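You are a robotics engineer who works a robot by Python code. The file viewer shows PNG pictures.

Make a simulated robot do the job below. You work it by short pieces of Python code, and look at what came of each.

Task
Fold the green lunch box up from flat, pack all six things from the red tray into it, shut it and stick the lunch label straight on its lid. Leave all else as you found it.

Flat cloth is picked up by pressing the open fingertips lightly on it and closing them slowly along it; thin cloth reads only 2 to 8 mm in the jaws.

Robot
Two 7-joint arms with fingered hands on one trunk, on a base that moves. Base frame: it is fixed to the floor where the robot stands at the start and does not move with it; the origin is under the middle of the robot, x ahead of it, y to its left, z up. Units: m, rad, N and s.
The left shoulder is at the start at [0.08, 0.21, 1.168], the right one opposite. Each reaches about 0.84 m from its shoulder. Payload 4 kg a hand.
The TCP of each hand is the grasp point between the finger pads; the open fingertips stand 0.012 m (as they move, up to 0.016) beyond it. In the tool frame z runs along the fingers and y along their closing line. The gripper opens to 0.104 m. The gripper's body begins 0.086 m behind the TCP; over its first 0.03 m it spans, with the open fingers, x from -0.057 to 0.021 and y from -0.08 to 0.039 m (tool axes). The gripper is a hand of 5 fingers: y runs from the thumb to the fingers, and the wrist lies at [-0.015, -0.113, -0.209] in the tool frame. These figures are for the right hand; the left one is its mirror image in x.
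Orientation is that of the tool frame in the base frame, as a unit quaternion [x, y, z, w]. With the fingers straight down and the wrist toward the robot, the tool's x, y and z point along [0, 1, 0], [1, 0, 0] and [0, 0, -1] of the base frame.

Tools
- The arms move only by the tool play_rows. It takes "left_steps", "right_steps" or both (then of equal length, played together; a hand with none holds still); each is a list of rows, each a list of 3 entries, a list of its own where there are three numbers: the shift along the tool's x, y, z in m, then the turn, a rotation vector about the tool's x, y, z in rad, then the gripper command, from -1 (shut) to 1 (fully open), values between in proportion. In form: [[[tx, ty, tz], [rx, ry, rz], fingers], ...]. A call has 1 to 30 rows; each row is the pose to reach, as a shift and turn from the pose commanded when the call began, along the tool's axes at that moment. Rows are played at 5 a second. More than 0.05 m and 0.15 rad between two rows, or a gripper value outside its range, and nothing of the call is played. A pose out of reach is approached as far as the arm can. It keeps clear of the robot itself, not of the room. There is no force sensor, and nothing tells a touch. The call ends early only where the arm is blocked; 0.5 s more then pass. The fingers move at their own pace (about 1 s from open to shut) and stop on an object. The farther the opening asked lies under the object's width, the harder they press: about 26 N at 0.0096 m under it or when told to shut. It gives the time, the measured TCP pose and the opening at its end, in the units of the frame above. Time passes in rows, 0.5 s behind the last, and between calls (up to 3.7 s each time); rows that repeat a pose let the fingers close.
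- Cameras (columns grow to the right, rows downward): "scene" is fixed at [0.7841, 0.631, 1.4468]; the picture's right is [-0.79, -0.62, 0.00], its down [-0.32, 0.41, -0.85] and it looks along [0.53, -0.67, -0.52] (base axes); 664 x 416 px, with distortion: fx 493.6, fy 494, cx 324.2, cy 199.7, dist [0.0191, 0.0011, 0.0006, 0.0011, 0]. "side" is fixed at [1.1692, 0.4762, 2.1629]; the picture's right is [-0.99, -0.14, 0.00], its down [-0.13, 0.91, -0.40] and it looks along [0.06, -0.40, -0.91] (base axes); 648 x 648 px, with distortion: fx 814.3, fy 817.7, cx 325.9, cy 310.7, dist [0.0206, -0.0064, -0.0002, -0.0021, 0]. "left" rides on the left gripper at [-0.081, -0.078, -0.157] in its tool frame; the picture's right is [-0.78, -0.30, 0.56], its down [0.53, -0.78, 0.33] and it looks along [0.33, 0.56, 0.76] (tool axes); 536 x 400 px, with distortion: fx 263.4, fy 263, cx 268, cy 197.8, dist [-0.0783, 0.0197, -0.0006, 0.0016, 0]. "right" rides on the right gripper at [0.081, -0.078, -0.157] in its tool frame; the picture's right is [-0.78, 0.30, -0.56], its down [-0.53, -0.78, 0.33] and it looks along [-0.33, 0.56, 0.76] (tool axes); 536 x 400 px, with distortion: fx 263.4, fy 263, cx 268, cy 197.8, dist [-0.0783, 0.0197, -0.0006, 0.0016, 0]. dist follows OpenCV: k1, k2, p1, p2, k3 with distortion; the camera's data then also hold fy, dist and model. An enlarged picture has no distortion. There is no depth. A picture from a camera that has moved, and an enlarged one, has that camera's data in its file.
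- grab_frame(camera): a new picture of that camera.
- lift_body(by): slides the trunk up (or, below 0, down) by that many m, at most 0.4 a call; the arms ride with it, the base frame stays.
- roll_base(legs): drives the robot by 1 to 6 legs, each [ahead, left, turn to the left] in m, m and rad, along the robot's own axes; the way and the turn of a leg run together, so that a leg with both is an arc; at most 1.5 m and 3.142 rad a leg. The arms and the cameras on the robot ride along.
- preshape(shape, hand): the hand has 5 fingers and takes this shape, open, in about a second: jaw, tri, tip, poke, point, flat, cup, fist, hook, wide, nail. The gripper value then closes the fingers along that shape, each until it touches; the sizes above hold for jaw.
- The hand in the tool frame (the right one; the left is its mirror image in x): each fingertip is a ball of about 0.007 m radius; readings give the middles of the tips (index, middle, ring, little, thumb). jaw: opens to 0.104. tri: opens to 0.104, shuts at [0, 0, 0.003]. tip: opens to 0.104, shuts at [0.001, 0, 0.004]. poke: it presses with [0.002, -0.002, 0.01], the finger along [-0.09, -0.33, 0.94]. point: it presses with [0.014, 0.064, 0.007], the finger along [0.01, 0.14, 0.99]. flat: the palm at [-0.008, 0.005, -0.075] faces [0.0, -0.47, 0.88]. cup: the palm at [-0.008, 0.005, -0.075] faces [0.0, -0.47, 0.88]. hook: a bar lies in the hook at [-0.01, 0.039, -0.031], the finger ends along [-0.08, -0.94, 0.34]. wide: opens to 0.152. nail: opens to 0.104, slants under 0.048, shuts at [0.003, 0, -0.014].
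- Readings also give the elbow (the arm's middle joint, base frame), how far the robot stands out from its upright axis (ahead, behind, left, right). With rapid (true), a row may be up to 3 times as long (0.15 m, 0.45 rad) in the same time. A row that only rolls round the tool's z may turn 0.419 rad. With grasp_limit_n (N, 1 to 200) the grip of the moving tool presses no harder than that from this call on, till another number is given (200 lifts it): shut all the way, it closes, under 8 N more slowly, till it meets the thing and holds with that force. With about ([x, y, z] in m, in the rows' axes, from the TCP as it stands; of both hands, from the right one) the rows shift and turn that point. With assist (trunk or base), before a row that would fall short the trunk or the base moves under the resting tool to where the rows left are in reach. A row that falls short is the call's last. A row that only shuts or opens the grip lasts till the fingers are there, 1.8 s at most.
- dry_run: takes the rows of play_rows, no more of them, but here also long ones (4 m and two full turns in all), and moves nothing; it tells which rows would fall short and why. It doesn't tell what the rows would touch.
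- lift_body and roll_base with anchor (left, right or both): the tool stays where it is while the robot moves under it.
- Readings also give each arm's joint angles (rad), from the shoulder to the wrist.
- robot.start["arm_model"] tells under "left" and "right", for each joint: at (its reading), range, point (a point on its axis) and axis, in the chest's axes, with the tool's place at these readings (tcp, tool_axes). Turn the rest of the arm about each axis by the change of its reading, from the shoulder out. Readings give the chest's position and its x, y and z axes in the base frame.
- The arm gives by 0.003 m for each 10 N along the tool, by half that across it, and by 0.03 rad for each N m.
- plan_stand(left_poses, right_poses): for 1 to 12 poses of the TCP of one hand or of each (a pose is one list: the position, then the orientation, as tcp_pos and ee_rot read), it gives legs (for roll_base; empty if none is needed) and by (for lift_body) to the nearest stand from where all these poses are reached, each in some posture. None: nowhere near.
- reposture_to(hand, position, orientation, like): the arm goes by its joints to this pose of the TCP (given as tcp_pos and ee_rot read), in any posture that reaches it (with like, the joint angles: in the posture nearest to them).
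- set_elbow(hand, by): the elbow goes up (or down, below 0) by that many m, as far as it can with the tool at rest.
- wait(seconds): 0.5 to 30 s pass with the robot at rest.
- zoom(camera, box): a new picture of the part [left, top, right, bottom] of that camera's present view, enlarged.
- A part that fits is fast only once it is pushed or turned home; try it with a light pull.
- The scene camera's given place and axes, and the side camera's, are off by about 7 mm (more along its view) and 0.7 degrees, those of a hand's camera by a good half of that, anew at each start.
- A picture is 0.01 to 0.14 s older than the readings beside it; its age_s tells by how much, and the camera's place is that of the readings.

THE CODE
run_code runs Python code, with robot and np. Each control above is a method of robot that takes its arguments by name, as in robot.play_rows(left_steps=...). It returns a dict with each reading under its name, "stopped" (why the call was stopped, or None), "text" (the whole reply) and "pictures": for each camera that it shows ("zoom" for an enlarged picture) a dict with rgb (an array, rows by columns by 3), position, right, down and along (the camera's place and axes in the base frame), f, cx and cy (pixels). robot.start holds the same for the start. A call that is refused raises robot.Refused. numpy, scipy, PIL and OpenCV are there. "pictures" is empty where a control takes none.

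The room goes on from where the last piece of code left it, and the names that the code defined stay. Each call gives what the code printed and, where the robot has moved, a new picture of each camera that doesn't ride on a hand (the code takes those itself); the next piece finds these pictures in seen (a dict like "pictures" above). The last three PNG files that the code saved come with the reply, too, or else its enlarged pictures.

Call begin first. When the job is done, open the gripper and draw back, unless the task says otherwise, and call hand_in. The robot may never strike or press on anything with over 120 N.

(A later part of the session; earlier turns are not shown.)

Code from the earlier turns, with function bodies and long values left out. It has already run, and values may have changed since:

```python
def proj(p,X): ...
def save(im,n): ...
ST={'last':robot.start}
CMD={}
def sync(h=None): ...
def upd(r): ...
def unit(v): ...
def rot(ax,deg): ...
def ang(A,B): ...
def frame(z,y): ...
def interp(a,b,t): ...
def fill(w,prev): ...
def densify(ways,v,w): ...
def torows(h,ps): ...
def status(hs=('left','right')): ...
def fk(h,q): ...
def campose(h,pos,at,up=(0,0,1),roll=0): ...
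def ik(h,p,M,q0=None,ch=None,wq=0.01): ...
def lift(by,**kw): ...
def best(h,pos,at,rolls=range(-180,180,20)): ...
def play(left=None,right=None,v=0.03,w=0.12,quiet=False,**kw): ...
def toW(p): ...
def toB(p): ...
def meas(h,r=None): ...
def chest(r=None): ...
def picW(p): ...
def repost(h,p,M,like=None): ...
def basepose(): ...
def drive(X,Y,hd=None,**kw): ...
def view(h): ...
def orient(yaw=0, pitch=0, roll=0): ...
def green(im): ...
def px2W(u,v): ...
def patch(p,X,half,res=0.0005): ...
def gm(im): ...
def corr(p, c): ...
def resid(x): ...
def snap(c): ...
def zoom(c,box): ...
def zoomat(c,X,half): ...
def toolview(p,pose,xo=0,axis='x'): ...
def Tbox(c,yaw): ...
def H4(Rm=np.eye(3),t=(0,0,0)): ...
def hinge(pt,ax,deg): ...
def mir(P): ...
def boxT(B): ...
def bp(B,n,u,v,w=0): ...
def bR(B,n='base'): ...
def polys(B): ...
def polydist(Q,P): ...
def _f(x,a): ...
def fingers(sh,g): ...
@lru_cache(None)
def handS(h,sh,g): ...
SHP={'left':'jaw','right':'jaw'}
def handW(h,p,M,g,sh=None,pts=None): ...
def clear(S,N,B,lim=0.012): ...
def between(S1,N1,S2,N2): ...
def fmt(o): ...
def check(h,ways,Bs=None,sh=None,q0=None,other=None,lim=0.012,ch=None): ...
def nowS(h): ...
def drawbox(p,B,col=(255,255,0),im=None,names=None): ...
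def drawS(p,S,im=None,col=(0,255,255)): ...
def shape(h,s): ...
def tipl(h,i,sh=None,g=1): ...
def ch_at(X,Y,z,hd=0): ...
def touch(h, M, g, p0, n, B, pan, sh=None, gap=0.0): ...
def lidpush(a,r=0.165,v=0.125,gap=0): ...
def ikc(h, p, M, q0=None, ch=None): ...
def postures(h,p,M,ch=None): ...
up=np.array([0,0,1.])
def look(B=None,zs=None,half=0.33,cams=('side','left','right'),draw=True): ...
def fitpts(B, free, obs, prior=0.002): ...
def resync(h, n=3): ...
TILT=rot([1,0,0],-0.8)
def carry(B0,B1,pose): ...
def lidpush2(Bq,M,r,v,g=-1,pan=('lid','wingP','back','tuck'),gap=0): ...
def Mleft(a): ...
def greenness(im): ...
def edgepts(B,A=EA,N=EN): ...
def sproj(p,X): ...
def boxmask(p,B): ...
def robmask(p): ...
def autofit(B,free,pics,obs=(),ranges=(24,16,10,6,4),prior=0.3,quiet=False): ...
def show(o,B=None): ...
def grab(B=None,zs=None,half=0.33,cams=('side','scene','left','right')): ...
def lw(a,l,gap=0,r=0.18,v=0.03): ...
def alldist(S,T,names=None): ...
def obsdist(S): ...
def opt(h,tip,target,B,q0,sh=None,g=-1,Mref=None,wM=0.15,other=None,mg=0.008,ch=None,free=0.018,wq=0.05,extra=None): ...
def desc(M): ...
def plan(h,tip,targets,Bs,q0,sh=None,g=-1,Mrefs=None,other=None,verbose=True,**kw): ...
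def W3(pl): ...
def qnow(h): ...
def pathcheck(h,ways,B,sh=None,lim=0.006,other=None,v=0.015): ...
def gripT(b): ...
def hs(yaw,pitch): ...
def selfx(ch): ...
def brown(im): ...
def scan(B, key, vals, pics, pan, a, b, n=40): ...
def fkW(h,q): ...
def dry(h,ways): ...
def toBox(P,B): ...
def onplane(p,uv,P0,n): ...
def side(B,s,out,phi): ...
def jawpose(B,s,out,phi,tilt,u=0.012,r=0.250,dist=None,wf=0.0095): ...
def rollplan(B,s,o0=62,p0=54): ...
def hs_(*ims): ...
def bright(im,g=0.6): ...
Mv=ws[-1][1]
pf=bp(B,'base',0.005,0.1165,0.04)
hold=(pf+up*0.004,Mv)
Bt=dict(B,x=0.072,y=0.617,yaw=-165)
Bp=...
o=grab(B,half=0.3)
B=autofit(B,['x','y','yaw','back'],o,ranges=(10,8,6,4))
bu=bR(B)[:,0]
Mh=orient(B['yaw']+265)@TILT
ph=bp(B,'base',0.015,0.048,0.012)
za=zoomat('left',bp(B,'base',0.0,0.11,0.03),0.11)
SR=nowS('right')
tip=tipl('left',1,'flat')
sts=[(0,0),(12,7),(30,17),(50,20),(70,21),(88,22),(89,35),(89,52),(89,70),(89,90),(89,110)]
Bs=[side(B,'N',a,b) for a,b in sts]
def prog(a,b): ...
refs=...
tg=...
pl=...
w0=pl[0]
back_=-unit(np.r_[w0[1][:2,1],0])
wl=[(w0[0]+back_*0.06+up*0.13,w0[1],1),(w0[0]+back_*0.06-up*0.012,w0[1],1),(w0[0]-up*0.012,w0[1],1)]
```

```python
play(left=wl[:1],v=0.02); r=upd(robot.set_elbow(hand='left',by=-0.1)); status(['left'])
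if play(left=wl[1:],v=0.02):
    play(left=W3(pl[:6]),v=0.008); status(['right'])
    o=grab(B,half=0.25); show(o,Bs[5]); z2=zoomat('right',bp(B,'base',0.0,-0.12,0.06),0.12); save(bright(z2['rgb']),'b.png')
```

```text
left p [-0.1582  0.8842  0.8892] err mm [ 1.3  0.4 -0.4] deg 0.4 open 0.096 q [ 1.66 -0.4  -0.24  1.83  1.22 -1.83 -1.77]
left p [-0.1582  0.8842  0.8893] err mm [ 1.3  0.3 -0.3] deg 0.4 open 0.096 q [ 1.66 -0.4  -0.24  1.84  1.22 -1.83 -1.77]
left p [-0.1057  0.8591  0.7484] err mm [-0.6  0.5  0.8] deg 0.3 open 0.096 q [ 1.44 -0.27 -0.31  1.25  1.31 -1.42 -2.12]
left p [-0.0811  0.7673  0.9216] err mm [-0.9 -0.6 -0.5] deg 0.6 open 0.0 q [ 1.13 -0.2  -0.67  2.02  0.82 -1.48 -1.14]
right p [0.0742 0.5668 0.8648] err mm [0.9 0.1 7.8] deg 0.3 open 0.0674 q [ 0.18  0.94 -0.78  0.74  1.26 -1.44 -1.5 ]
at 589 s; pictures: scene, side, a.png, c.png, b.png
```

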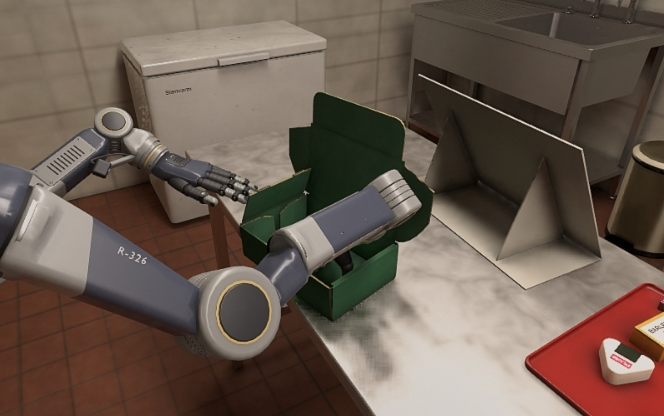

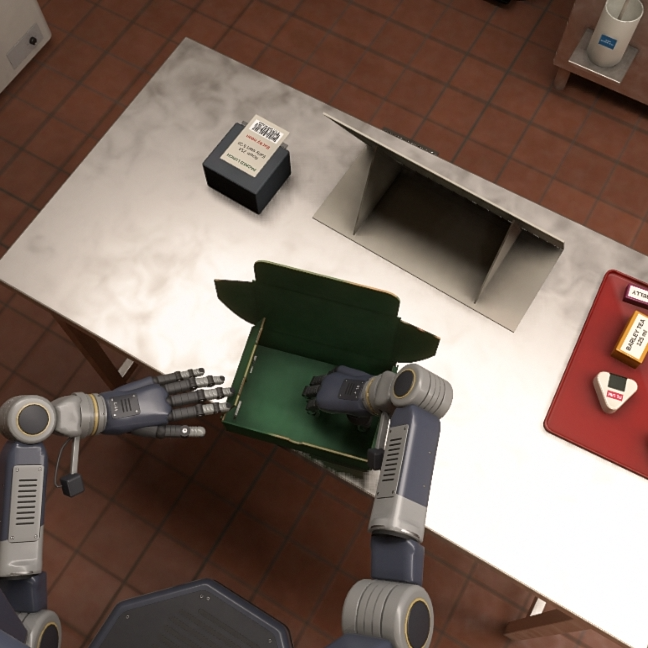

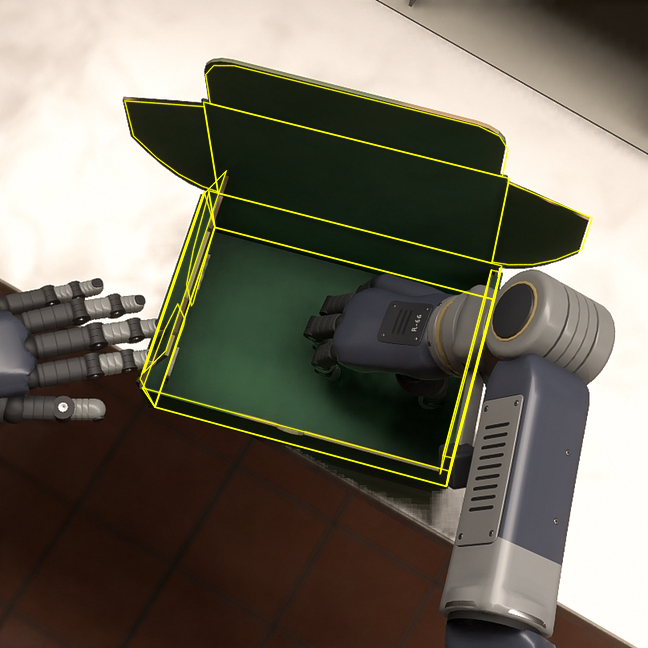

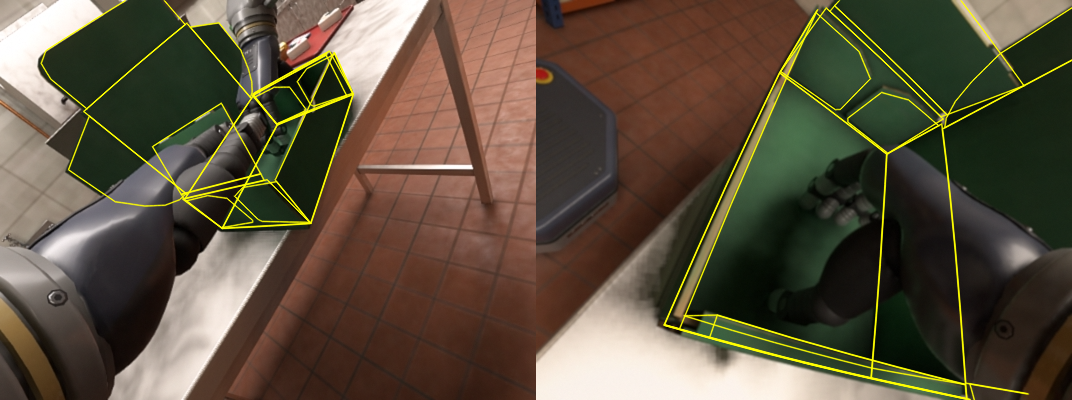

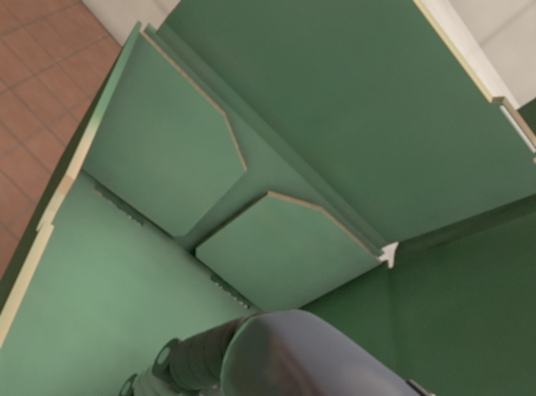

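```python
print(B)
print(CMD)
print(SHP)
print(len(pl))
for w in W3(pl): print(np.round(w[0],4), w[2])
import inspect
```

```text
{'x': 0.07530565787808634, 'y': 0.6169546770130923, 'yaw': -164.89379363009914, 'back': 87.79194875680496, 'lid': 0, 'wingP': 0, 'wingN': 0, 'tuck': 0, 'beP': 90, 'beN': 93, 'dz': 0, 'pitch': 0, 'roll': 0, 'front': 86, 'feN': 92, 'feP': 90, 'outP': 90, 'strP': 92, 'innP': 88}
{'left': [array([-0.0802,  0.768 ,  0.9221]), array([[ 0.6869,  0.687 ,  0.2371],
       [ 0.7258, -0.6322, -0.2712],
       [-0.0364,  0.3584, -0.9329]]), 1.0], 'right': [array([0.0733, 0.5667, 0.857 ]), array([[-0.9845, -0.1755, -0.0024],
       [-0.1755,  0.9844,  0.0137],
       [ 0.    ,  0.014 , -0.9999]]), 0.3]}
{'left': 'flat', 'right': 'jaw'}
11
[-0.1051  0.8586  0.7596] 1
[-0.1055  0.8689  0.7959] 1
[-0.0942  0.8683  0.843 ] 1
[-0.0873  0.8441  0.8822] 1
[-0.084   0.807   0.9098] 1
[-0.0802  0.768   0.9221] 1
[-0.078   0.7572  0.9268] 1
[-0.0707  0.7482  0.9283] 1
[-0.0623  0.7413  0.9251] 1
[-0.0547  0.7391  0.9118] 1
[-0.0475  0.745   0.9011] 1
at 589 s; pictures: none, as the robot has not moved
```

```python
ok=play(left=W3(pl[6:]),v=0.007)
if ok:
    robot.wait(seconds=0.5)
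    play(left=W3(pl[-2:5:-1]),v=0.012)
    p,M,g=CMD['left']
    bu=boxT(B)['base'][:3,0]; bv=boxT(B)['base'][:3,1]
    play(left=[(p-bv*0.04,M,1),(p-bv*0.08+bu*0.01,M,1),(p-bv*0.12+bu*0.05+up*0.04,M,1)],v=0.02)
    shape('left','jaw'); resync('left')
    o=grab(B,half=0.3)
    B=side(B,'N',62,54)
    show(o,B)
```

```text
left p [-0.0463  0.745   0.902 ] err mm [ 1.3 -0.1  0.9] deg 0.3 open 0.0 q [ 0.88  0.22 -1.    1.89  0.55 -1.45 -0.7 ]
left p [-0.0775  0.7575  0.9259] err mm [ 0.5  0.2 -0.9] deg 0.6 open 0.0 q [ 1.11 -0.19 -0.77  2.06  0.7  -1.45 -1.04]
left p [-0.1578  0.8596  0.9655] err mm [-0.3 -0.5 -1.3] deg 0.5 open 0.0956 q [ 1.31 -0.11 -0.41  2.19  0.99 -1.94 -1.19]
at 600 s; pictures: scene, side, a.png, b.png, c.png
```

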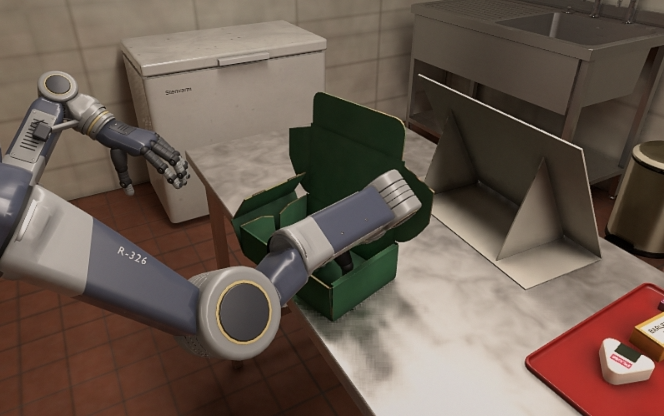

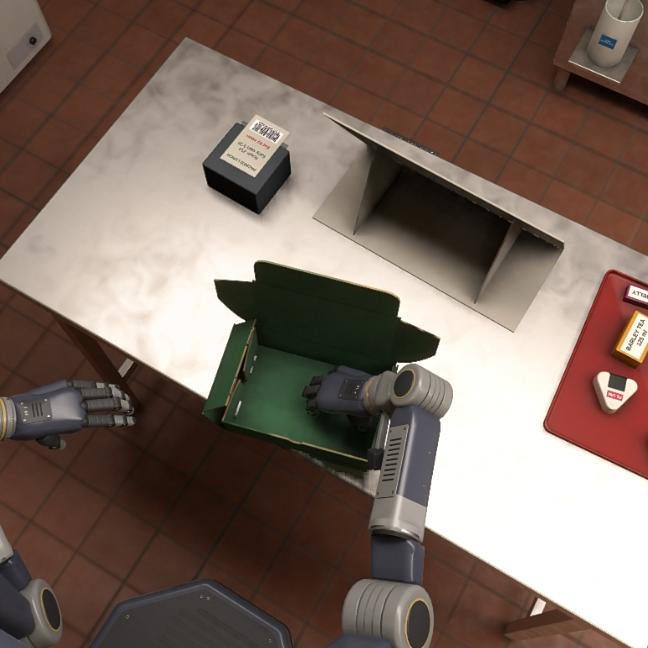

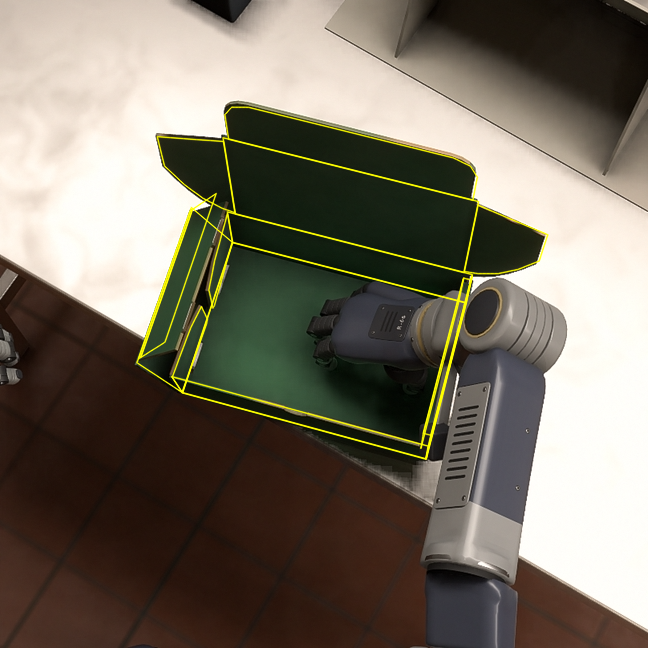

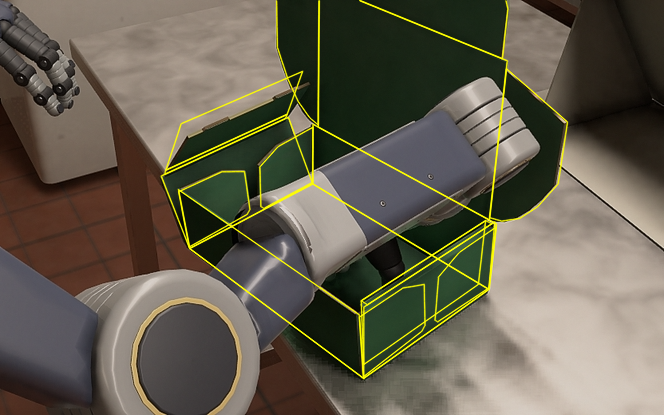

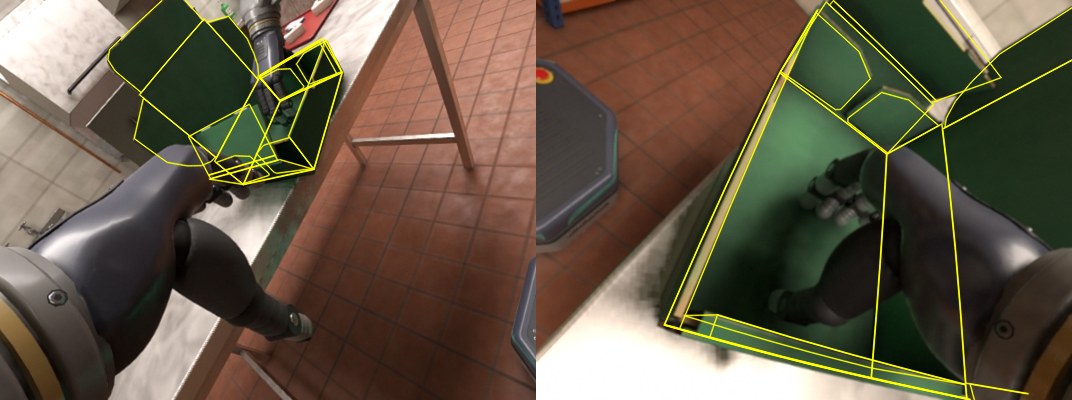

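```python
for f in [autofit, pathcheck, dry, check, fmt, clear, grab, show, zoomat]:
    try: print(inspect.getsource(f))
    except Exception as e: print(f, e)
B2=autofit(dict(B,strN=62),['x','y','yaw','outN','strN'],o,ranges=(10,8,6,4))
print(B2)
```

```text
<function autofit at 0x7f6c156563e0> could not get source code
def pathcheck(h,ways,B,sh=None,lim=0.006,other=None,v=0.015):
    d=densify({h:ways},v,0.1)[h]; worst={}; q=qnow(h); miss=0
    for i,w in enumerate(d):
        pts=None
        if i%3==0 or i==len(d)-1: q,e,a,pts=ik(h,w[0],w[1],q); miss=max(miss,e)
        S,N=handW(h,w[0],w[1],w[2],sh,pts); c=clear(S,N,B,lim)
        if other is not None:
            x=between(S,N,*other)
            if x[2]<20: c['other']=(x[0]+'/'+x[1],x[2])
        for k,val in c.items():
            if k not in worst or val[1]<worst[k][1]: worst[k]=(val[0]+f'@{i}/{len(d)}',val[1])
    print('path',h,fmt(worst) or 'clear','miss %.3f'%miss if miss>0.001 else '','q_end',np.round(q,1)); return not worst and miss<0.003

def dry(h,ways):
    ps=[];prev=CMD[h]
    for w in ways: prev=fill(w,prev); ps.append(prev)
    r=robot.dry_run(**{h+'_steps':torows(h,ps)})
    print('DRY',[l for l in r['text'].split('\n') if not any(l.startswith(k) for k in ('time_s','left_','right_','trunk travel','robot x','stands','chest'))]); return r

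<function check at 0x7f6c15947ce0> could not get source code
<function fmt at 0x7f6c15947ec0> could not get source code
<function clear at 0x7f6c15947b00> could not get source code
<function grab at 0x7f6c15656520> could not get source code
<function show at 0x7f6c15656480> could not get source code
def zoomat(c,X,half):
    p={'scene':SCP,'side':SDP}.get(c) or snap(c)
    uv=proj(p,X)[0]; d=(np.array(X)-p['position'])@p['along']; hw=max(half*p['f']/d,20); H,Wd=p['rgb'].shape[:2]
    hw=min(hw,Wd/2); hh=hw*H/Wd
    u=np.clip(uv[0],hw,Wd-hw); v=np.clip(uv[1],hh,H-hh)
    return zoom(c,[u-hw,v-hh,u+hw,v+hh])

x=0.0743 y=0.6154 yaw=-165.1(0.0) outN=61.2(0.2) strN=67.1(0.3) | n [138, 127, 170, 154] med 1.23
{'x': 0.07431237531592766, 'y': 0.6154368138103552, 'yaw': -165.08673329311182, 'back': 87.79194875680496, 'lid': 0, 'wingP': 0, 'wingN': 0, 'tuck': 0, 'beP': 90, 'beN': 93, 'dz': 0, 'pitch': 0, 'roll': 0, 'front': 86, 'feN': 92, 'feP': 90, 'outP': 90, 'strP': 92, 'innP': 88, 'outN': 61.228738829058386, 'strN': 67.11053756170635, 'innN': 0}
at 600 s; pictures: none, as the robot has not moved
```

```python
B=B2
bu=boxT(B)['base'][:3,0]; bv=boxT(B)['base'][:3,1]
rp=rollplan(B,'N',61,64); ws=[w for w,_ in rp]
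for w,b in rp:
    S,N=handW('left',w[0],w[1],w[2],'jaw',None)
    x=between(S,N,*nowS('right'))
    print(np.round(toBox(w[0],B),4), round(w[2],2), b['outN'], b['strN']+b['innN'], fmt(clear(S,N,b,0.004)), x)
p0,M0,g0=ws[0]
app=[(p0-bv*0.08+bu*0.05+up*0.03,M0,g0),(p0-bv*0.02,M0,g0),(p0,M0,g0)]
pathcheck('left',app,B,'jaw',other=nowS('right'))
dry('left',app+ws[1:]);
```

```text
[ 0.012  -0.1833  0.0861] 0.34 53 62 innN:index2-0 ('middle2', 'middle0', 140)
[ 0.012  -0.1655  0.0886] 0.34 61 64 innN:index2-0 ('middle2', 'middle0', 125)
[ 0.012  -0.1314  0.0832] 0.34 75.0 72 innN:index2-0 ('middle2', 'middle0', 93)
[ 0.012 -0.102  0.068] 0.34 89 80 feN:thumb2+4 outN:thumb2+0 innN:middle2-0 ('middle2', 'middle0', 60)
[ 0.012  -0.1002  0.0672] 0.18 89 90 feN:thumb2+4 outN:thumb2+0 innN:index2-0 ('middle2', 'middle0', 53)
[ 0.012  -0.0993  0.061 ] 0.07 89 105 feN:thumb2+4 outN:thumb2+0 innN:index2-0 ('middle2', 'middle0', 46)
[ 0.012  -0.0997  0.0565] -0.04 89 118 feN:thumb2+4 outN:thumb2+1 innN:index2-0 ('middle1', 'middle0', 39)
[ 0.012  -0.101   0.0523] -0.15 89 129 feN:thumb2+4 outN:thumb2+0 innN:index2-0 ('middle1', 'middle0', 37)
[ 0.012  -0.1029  0.0479] -0.24 89 139 feN:thumb2+4 outN:thumb2+1 innN:index2-0 ('middle1', 'middle0', 37)
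[ 0.012  -0.1052  0.0438] -0.34 89 148 feN:thumb2+4 outN:thumb2+1 innN:index2+0 ('middle1', 'middle0', 39)
[ 0.012  -0.1077  0.0403] -0.44 89 156 feN:thumb2+4 outN:thumb2+1 innN:middle2+0 ('middle0', 'middle0', 40)
[ 0.012  -0.1101  0.0371] -0.53 89 163 feN:thumb2+4 outN:thumb2+1 innN:middle2+0 ('middle0', 'middle0', 43)
[ 0.012  -0.1128  0.0345] -0.64 89 170 feN:thumb2+4 outN:thumb2+1 innN:middle2+0 ('middle0', 'middle0', 47)
path left clear  q_end [ 0.8  0.5 -0.5  1.1  1.7 -1.6 -1.6]
DRY ['every row is in reach', 'left fingertips at the last pose, as now bent (base frame): [[1.306, 0.086, 0.886], [1.304, 0.069, 0.884], [1.3, 0.053, 0.888], [1.302, 0.037, 0.907], [1.422, 0.064, 0.887]]']
at 602 s; pictures: scene, side
```

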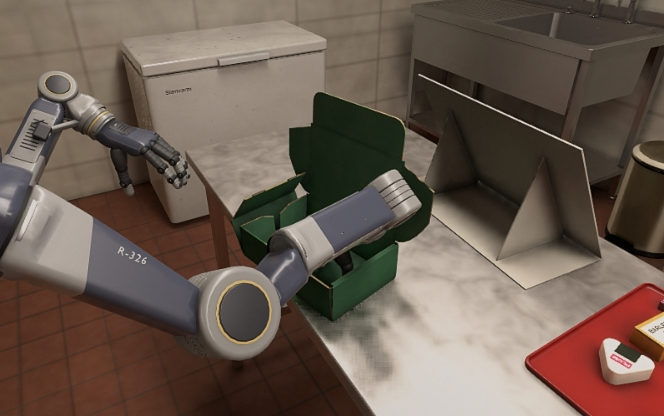

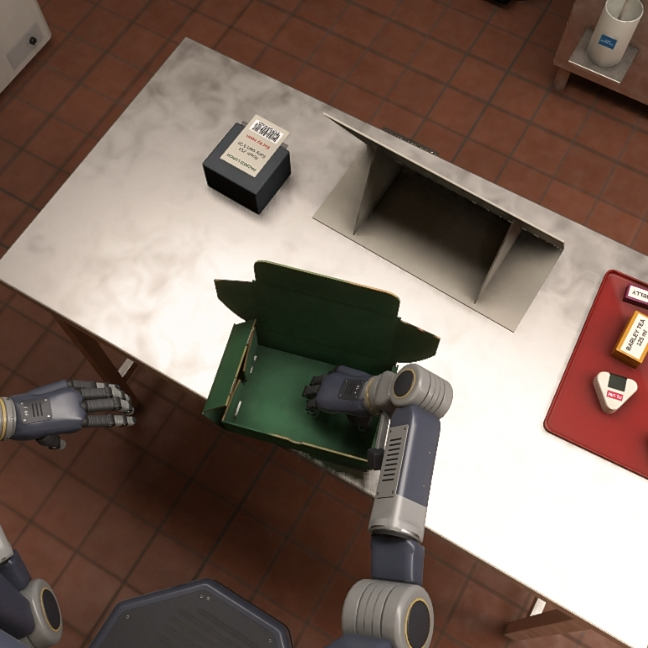

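```python
ok=play(left=app,v=0.02)
if ok: ok=play(left=ws[1:4],v=0.008)
o=grab(B,half=0.3)
show(o,rp[3][1])
```

```text
left p [0.0164 0.7888 0.939 ] err mm [ 0.8 -0.7  0.9] deg 0.1 open 0.0687 q [ 0.82  0.52 -0.62  1.12  1.72 -1.58 -1.59]
left p [0.0346 0.7125 0.9222] err mm [-1.9  1.7  2.2] deg 0.2 open 0.0694 q [ 0.64  0.48 -0.63  1.11  1.71 -1.39 -1.61]
at 610 s; pictures: scene, side, a.png, b.png, c.png
```

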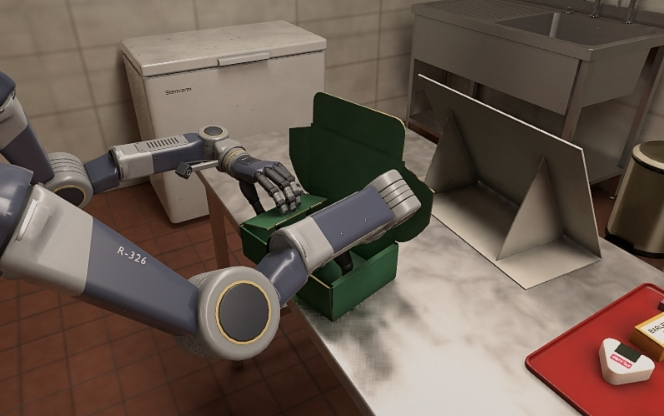

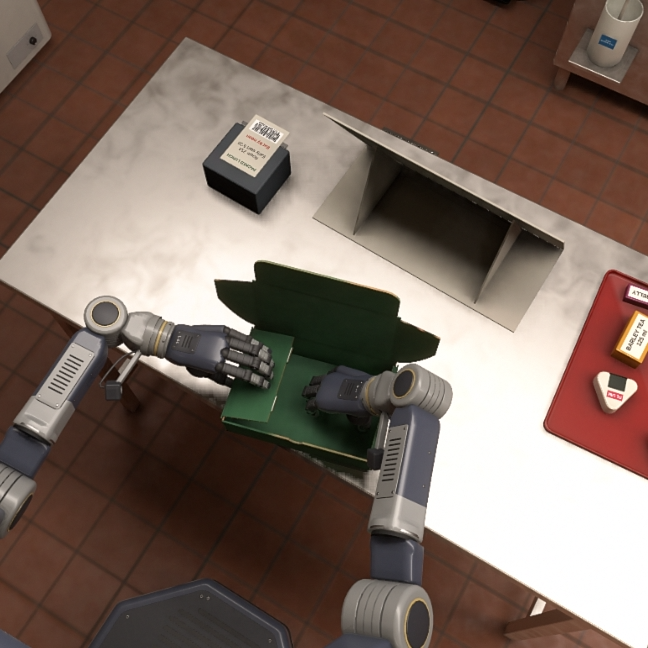

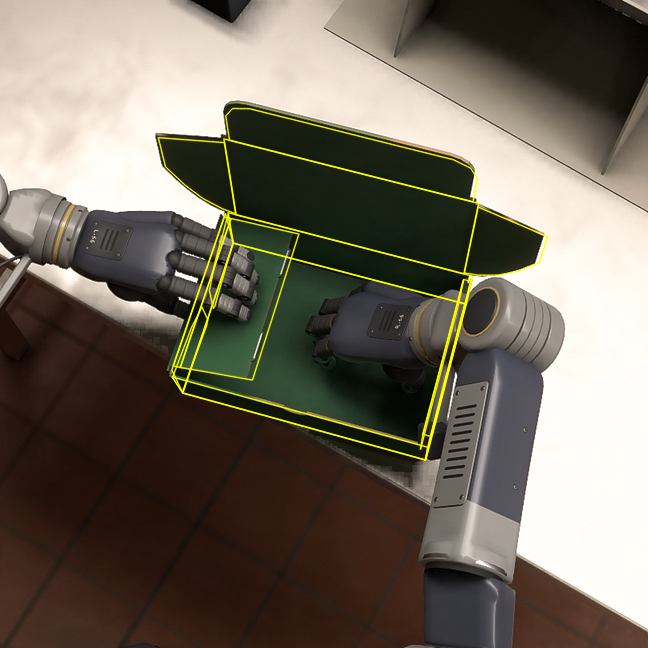

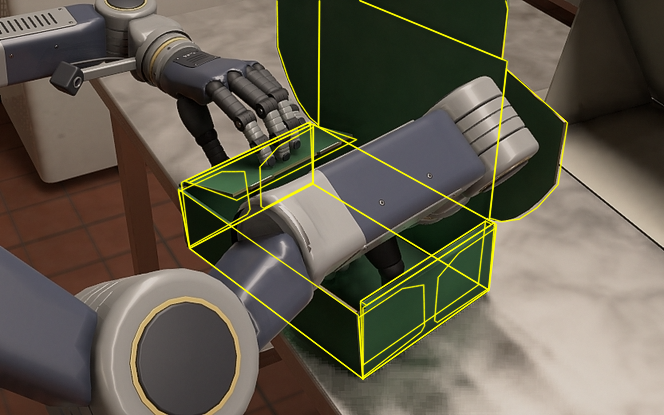

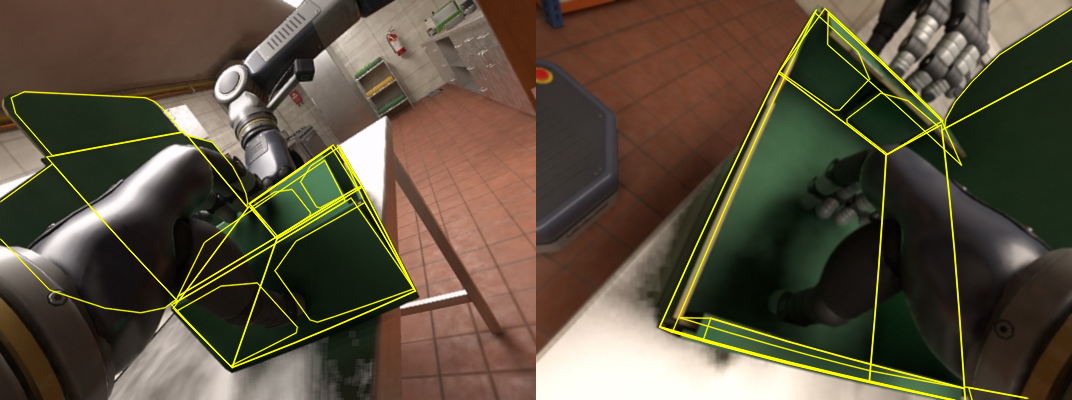

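```python
ok=play(left=ws[4:12],v=0.02,w=0.149)
if ok:
    ok=play(left=[ws[11],ws[12]],v=0.02,w=0.149)
o=grab(B,half=0.3)
show(o,rp[12][1])
```

```text
left p [0.0338 0.7172 0.8915] err mm [-0.5 -1.6  2.4] deg 0.4 open 0.0407 q [ 0.55  0.7  -0.91  1.31  1.08 -1.38 -0.96]
left p [0.0325 0.7218 0.8893] err mm [-1.2  0.5  2.8] deg 0.3 open 0.0302 q [ 0.56  0.7  -0.91  1.31  1.08 -1.39 -0.97]
at 614 s; pictures: scene, side, a.png, b.png, c.png
```

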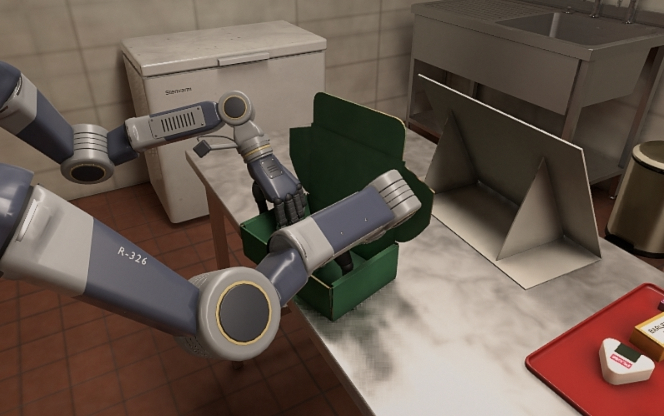

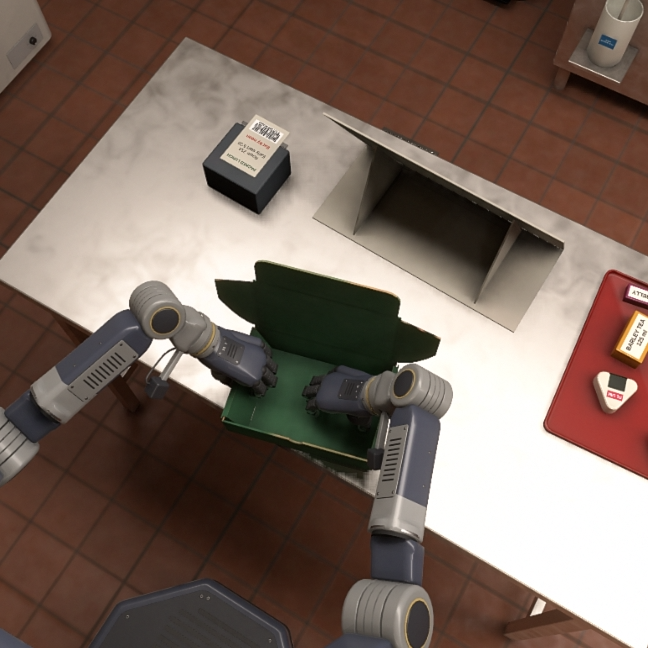

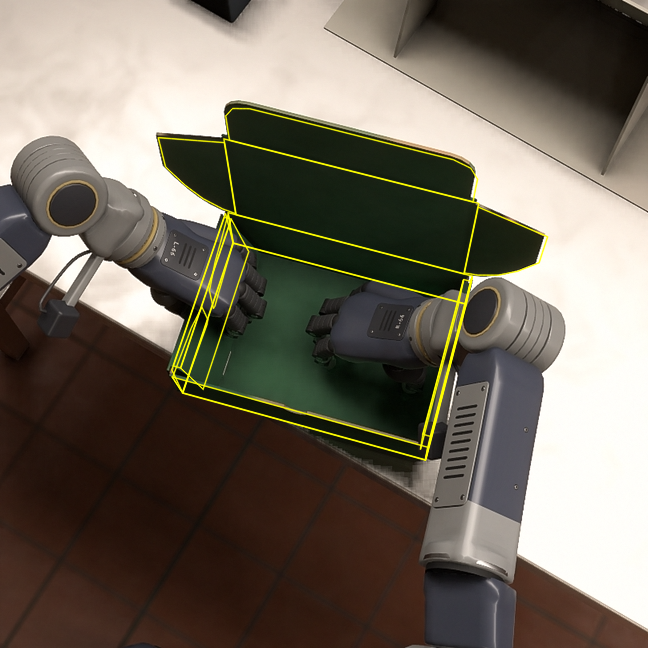

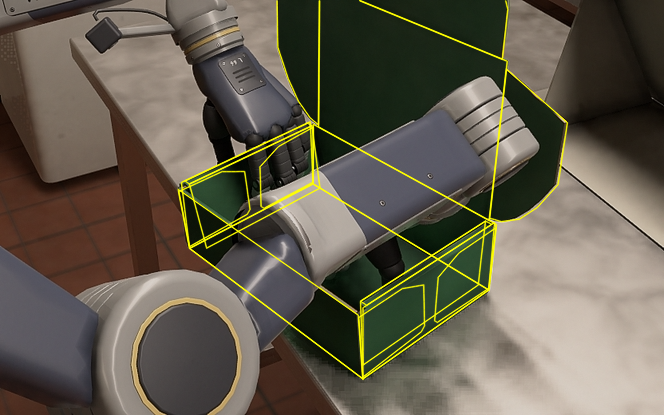

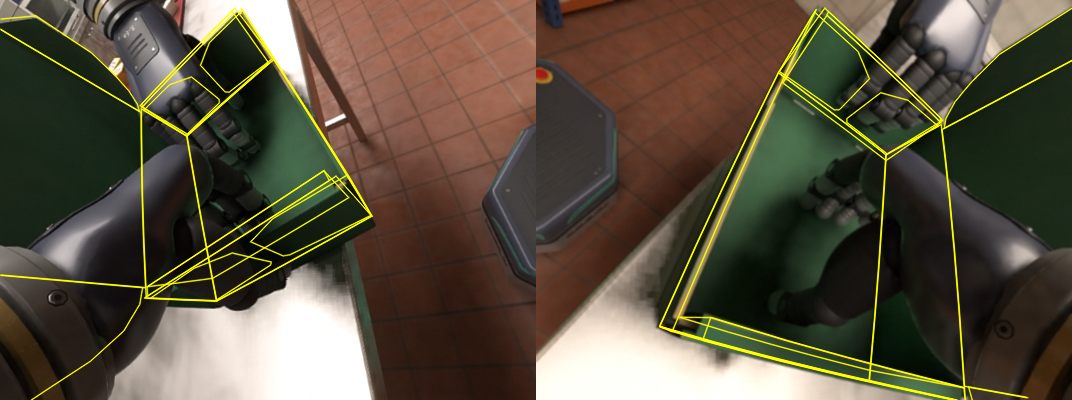

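```python
def pinN(t,dz,g=-1,u=0.012,v=-0.1165,z=0.033):
    t=np.radians(t); sg=-1
    y=np.array([0,-sg*np.cos(t),np.sin(t)]); zz=np.array([0,-sg*np.sin(t),-np.cos(t)])
    T=boxT(B)['base']; return (bp(B,'base',u,v,z+dz),T[:3,:3]@frame(zz,y),g)
print(np.round(toBox(pinN(0,0)[0],B),4))
play(left=[pinN(0,0)],v=0.003)
play(left=[pinN(0,0)],v=0.003)
for t,dz in [(3,0.003),(6,0.005),(9,0.006),(12,0.007),(14,0.007)]:
    play(left=[pinN(t,dz)],v=0.003,w=0.03)
    op=meas('left')
    print(t,dz,op[2] if len(op)>2 else op)
    if op[2]<0.0115: break
o=grab(B,half=0.3)
B=side(B,'N',90,180)
show(o,B)
```

```text
[ 0.012  -0.1165  0.033 ]
left p [0.033  0.7241 0.8889] err mm [ 0.3 -0.8  3.9] deg 0.3 open 0.0219 q [ 0.57  0.7  -0.91  1.32  1.08 -1.39 -0.98]
left p [0.0316 0.7257 0.8871] err mm [-1.1  0.8  2.1] deg 0.3 open 0.0212 q [ 0.57  0.7  -0.91  1.32  1.08 -1.39 -0.98]
left p [0.032 0.727 0.89 ] err mm [-0.7  2.1  2. ] deg 0.3 open 0.02 q [ 0.59  0.68 -0.89  1.32  1.11 -1.39 -1.02]
3 0.003 (array([0.032, 0.727, 0.89 ]), array([[ 0.966 ,  0.2585,  0.0093],
       [ 0.2587, -0.9647, -0.0491],
       [-0.0037,  0.0498, -0.9988]]))
Traceback (most recent call last):
  File "code116", line 12, in <module>
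    if op[2]<0.0115: break
       ~~^^^
IndexError: tuple index out of range
at 617 s; pictures: scene, side
```

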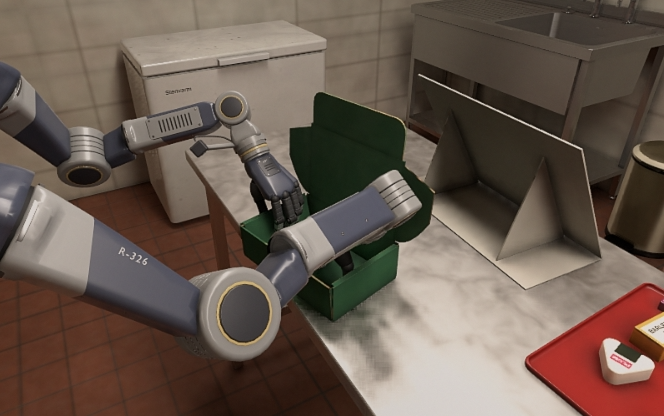

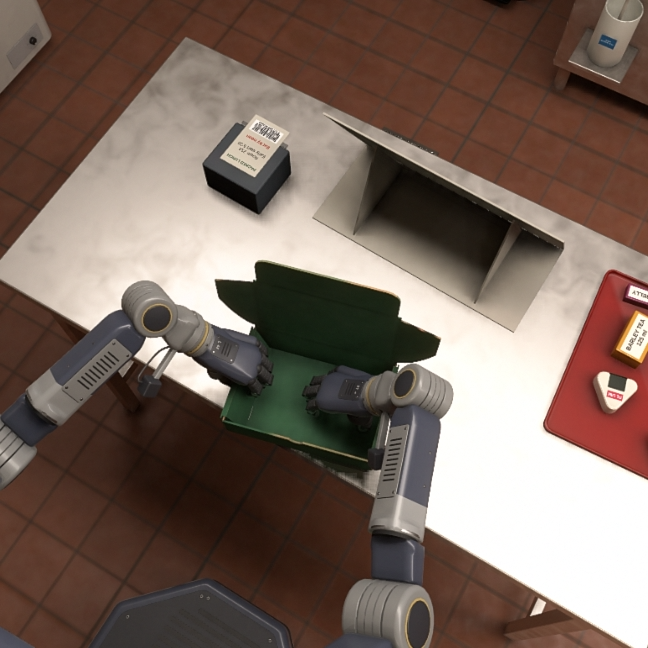

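```python
print(ST.keys())
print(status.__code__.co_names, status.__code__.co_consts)
```

```text
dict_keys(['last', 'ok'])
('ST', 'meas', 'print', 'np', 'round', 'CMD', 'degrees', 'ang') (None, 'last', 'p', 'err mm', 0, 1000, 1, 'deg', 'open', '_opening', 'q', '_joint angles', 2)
at 617 s; pictures: none, as the robot has not moved
```

```python
def opening(h): return ST['last'][h+'_opening']
for t,dz in [(6,0.005),(9,0.006),(12,0.007),(14,0.007)]:
    play(left=[pinN(t,dz)],v=0.003,w=0.03)
    print(t,dz,opening('left'))
    if opening('left')<0.0115: break
o=grab(B,half=0.3)
B=side(B,'N',90,180)
show(o,B)
```

```text
left p [0.0326 0.7281 0.8889] err mm [-0.2  3.1 -1.1] deg 0.4 open 0.0192 q [ 0.61  0.65 -0.87  1.32  1.14 -1.38 -1.07]
6 0.005 0.0192
left p [0.0327 0.7268 0.8902] err mm [ 0.   1.9 -0.8] deg 0.5 open 0.0191 q [ 0.62  0.63 -0.86  1.31  1.18 -1.37 -1.11]
9 0.006 0.0191
left p [0.0326 0.7268 0.8907] err mm [-0.2  1.8 -1.3] deg 0.4 open 0.0195 q [ 0.64  0.61 -0.84  1.3   1.22 -1.36 -1.16]
12 0.007 0.0195
left p [0.0324 0.7269 0.8907] err mm [-0.3  2.  -1.3] deg 0.6 open 0.0187 q [ 0.66  0.61 -0.85  1.3   1.26 -1.35 -1.19]
14 0.007 0.0187
at 620 s; pictures: scene, side, a.png, b.png, c.png
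```

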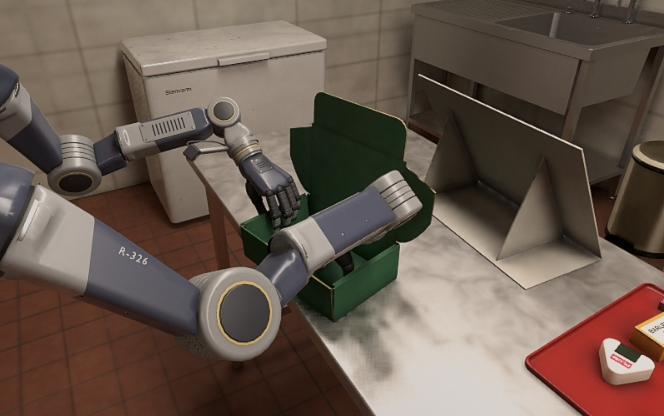

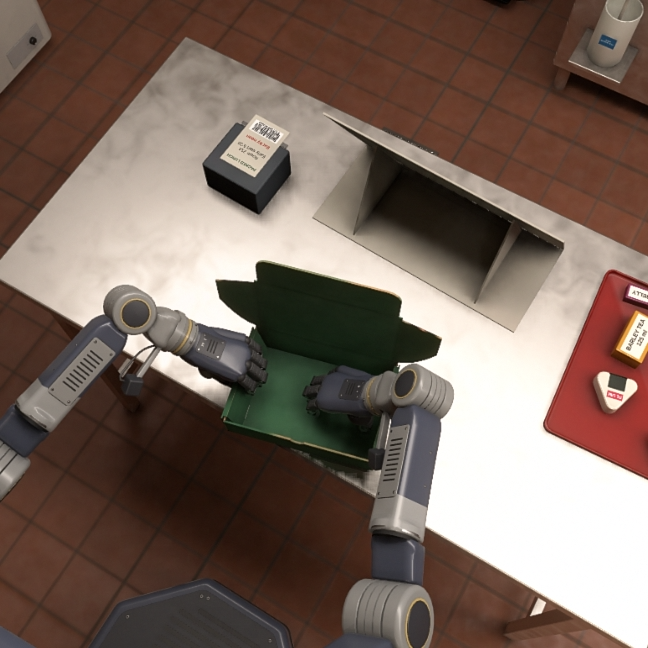

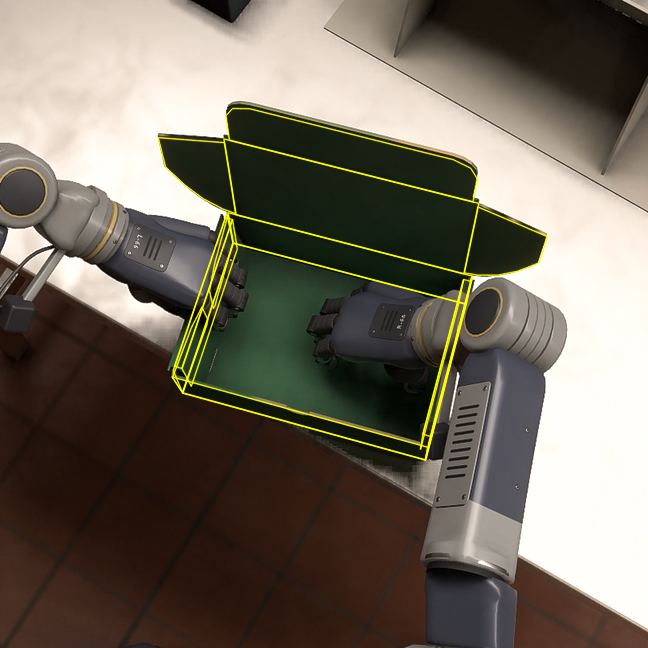

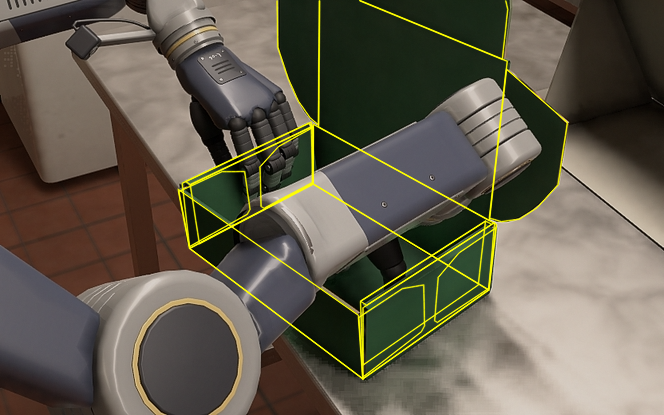

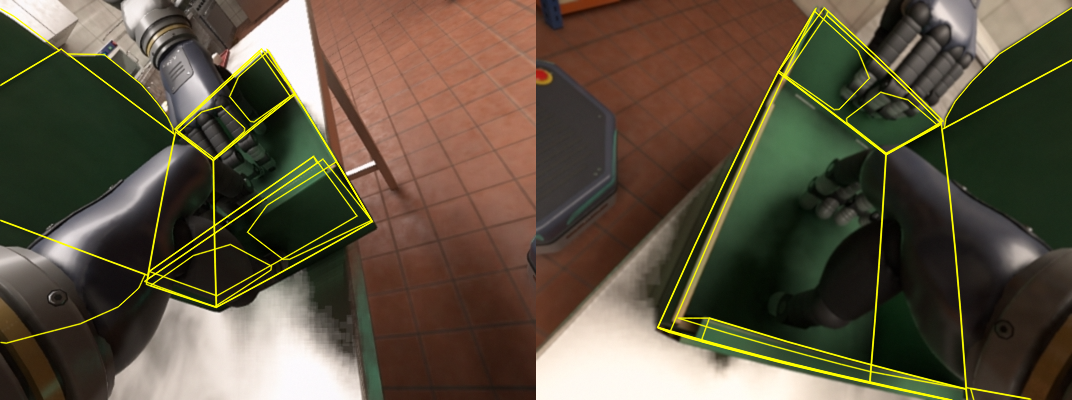

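```python
X=bp(B,'base',0.0,-0.11,0.02)
z1=zoomat('right',X,0.11); z2=zoomat('side',X,0.11); z3=zoomat('scene',X+up*0.02,0.13)
save(bright(z1['rgb']),'a.png'); save(bright(z2['rgb']),'b.png'); save(bright(z3['rgb']),'c.png')
```

```text
at 620 s; pictures: a.png, b.png, c.png
```

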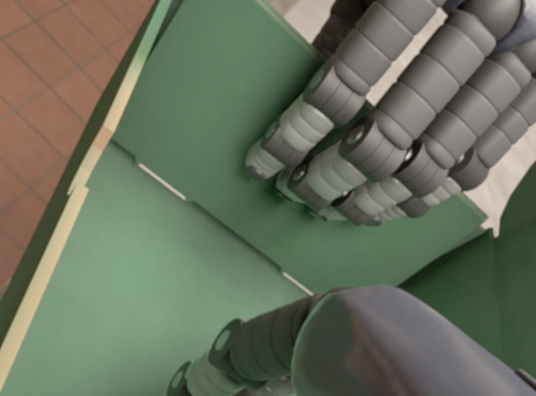

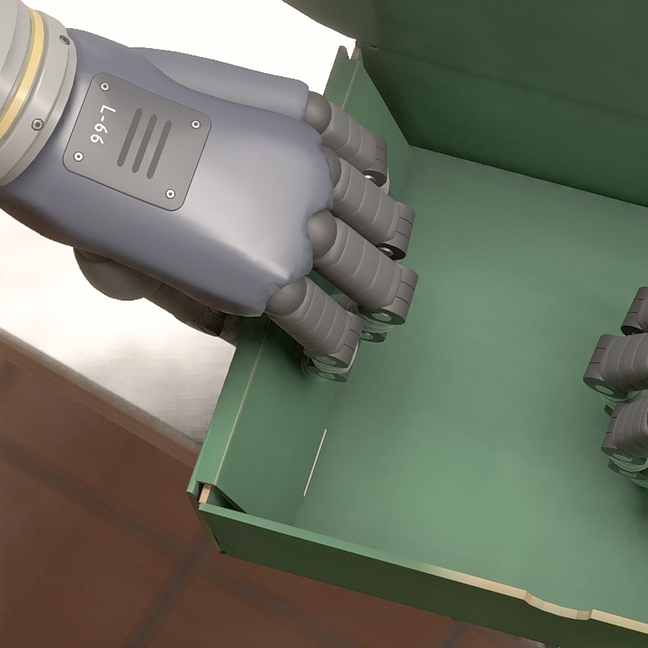

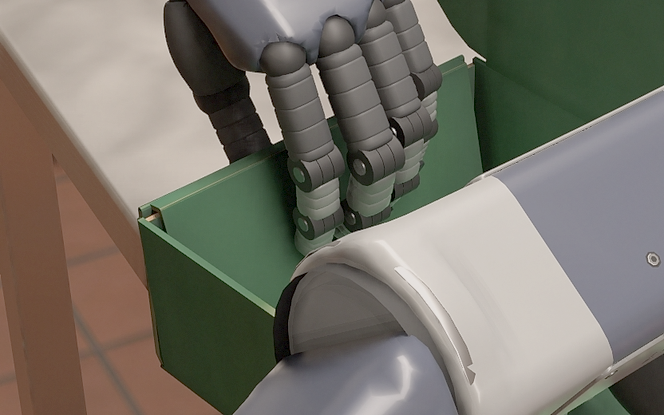

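```python
for t,dz in [(16,0.009),(18,0.0105),(20,0.012),(22,0.013)]:
    play(left=[pinN(t,dz)],v=0.003,w=0.03)
    print(t,dz,opening('left'))
    if opening('left')<0.0125: break
X=bp(B,'base',0.0,-0.11,0.02)
z1=zoomat('right',X,0.11); z2=zoomat('side',X,0.11); z3=zoomat('scene',X+up*0.02,0.13)
save(bright(z1['rgb']),'a.png'); save(bright(z2['rgb']),'b.png'); save(bright(z3['rgb']),'c.png')
```

```text
left p [0.0323 0.7277 0.8921] err mm [-0.5  2.8 -1.9] deg 0.5 open 0.0181 q [ 0.67  0.6  -0.84  1.29  1.29 -1.35 -1.22]
16 0.009 0.0181
left p [0.0318 0.7281 0.8947] err mm [-0.9  3.1 -0.8] deg 0.9 open 0.0123 q [ 0.67  0.59 -0.83  1.28  1.31 -1.35 -1.25]
18 0.0105 0.0123
at 622 s; pictures: scene, side, a.png, b.png, c.png
```

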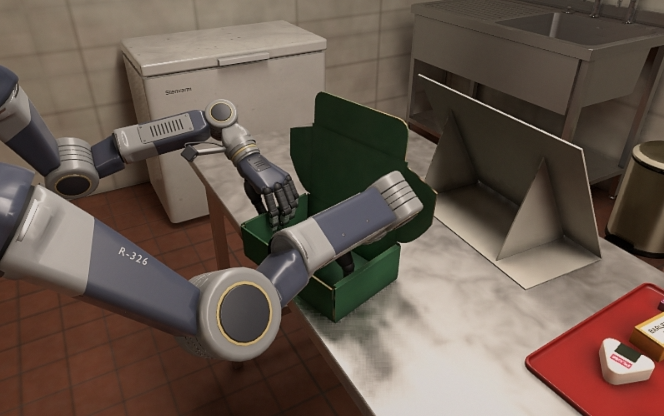

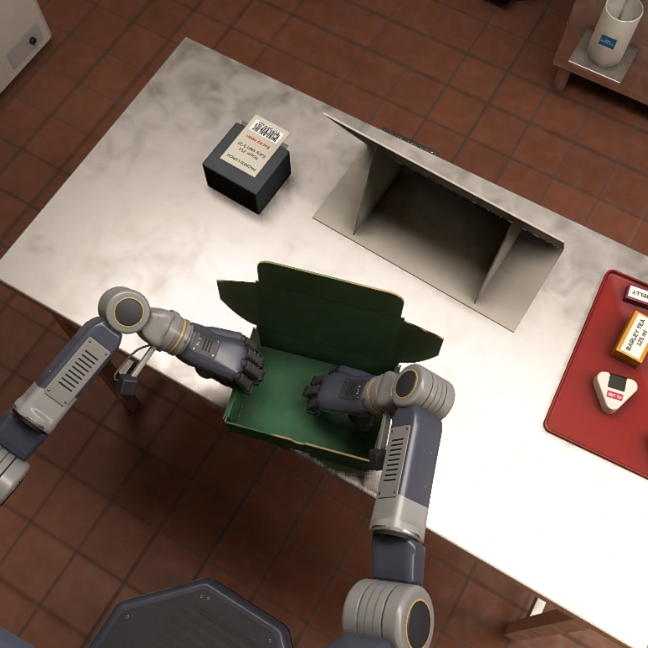

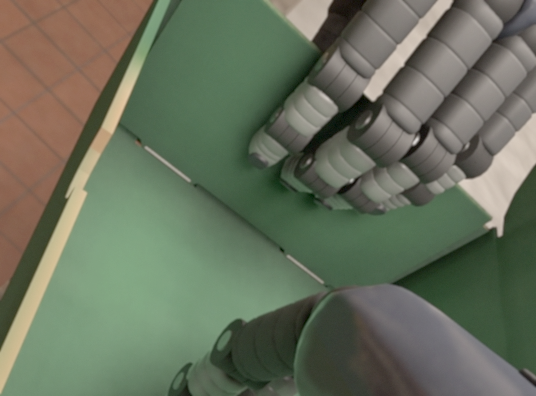

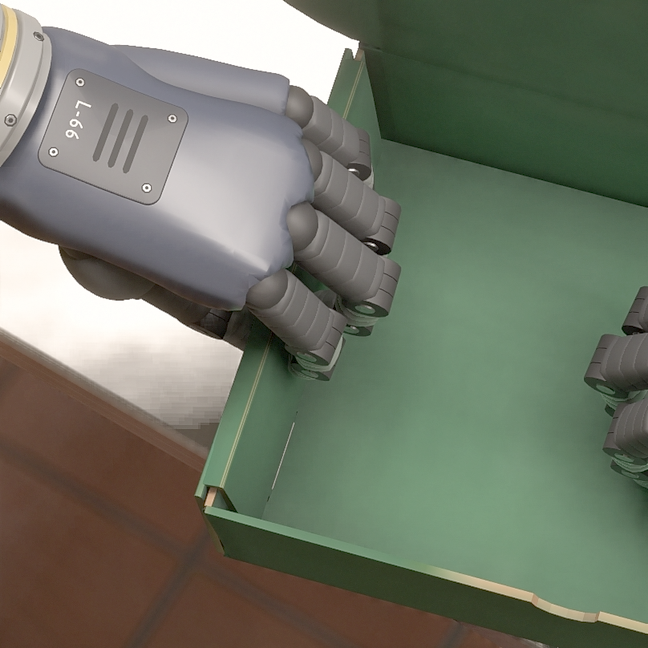

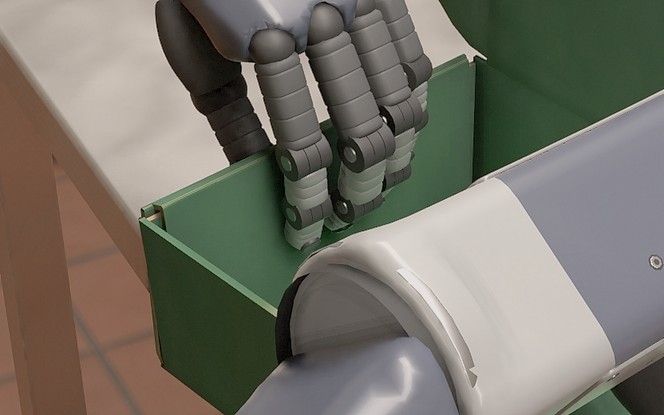

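```python
play(left=[pinN(18,0.0105)],v=0.003,w=0.03)
for t,dz in [(12,0.008),(6,0.005),(0,0.003),(-6,0.001),(-10,0.0)]:
    play(left=[pinN(t,dz)],v=0.003,w=0.04)
    print(t,dz,opening('left'))
X=bp(B,'base',0.0,-0.11,0.02)
z1=zoomat('right',X,0.11); z2=zoomat('side',X,0.11); z3=zoomat('scene',X+up*0.02,0.13)
save(bright(z1['rgb']),'a.png'); save(bright(z2['rgb']),'b.png'); save(bright(z3['rgb']),'c.png')
```

```text
left p [0.0319 0.7281 0.8948] err mm [-0.8  3.2 -0.7] deg 0.9 open 0.012 q [ 0.67  0.59 -0.83  1.28  1.31 -1.35 -1.25]
left p [0.0323 0.7274 0.8917] err mm [-0.4  2.5 -1.3] deg 0.6 open 0.0117 q [ 0.65  0.62 -0.86  1.3   1.23 -1.36 -1.15]
12 0.008 0.0117
left p [0.0336 0.7251 0.8905] err mm [0.8 0.2 0.5] deg 0.4 open 0.0087 q [ 0.61  0.66 -0.89  1.31  1.16 -1.37 -1.07]
6 0.005 0.0087
left p [0.0336 0.7248 0.89  ] err mm [ 0.9 -0.1  2. ] deg 0.4 open 0.0086 q [ 0.58  0.7  -0.92  1.32  1.09 -1.39 -0.98]
0 0.003 0.0086
left p [0.0327 0.7252 0.8889] err mm [-0.1  0.3  2.9] deg 0.6 open 0.0086 q [ 0.53  0.75 -0.95  1.31  1.03 -1.42 -0.9 ]
-6 0.001 0.0086
left p [0.0326 0.7248 0.8884] err mm [-0.1 -0.1  3.4] deg 0.4 open 0.0087 q [ 0.49  0.78 -0.97  1.3   0.99 -1.45 -0.85]
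-10 0.0 0.0087
at 628 s; pictures: scene, side, a.png, b.png, c.png
```

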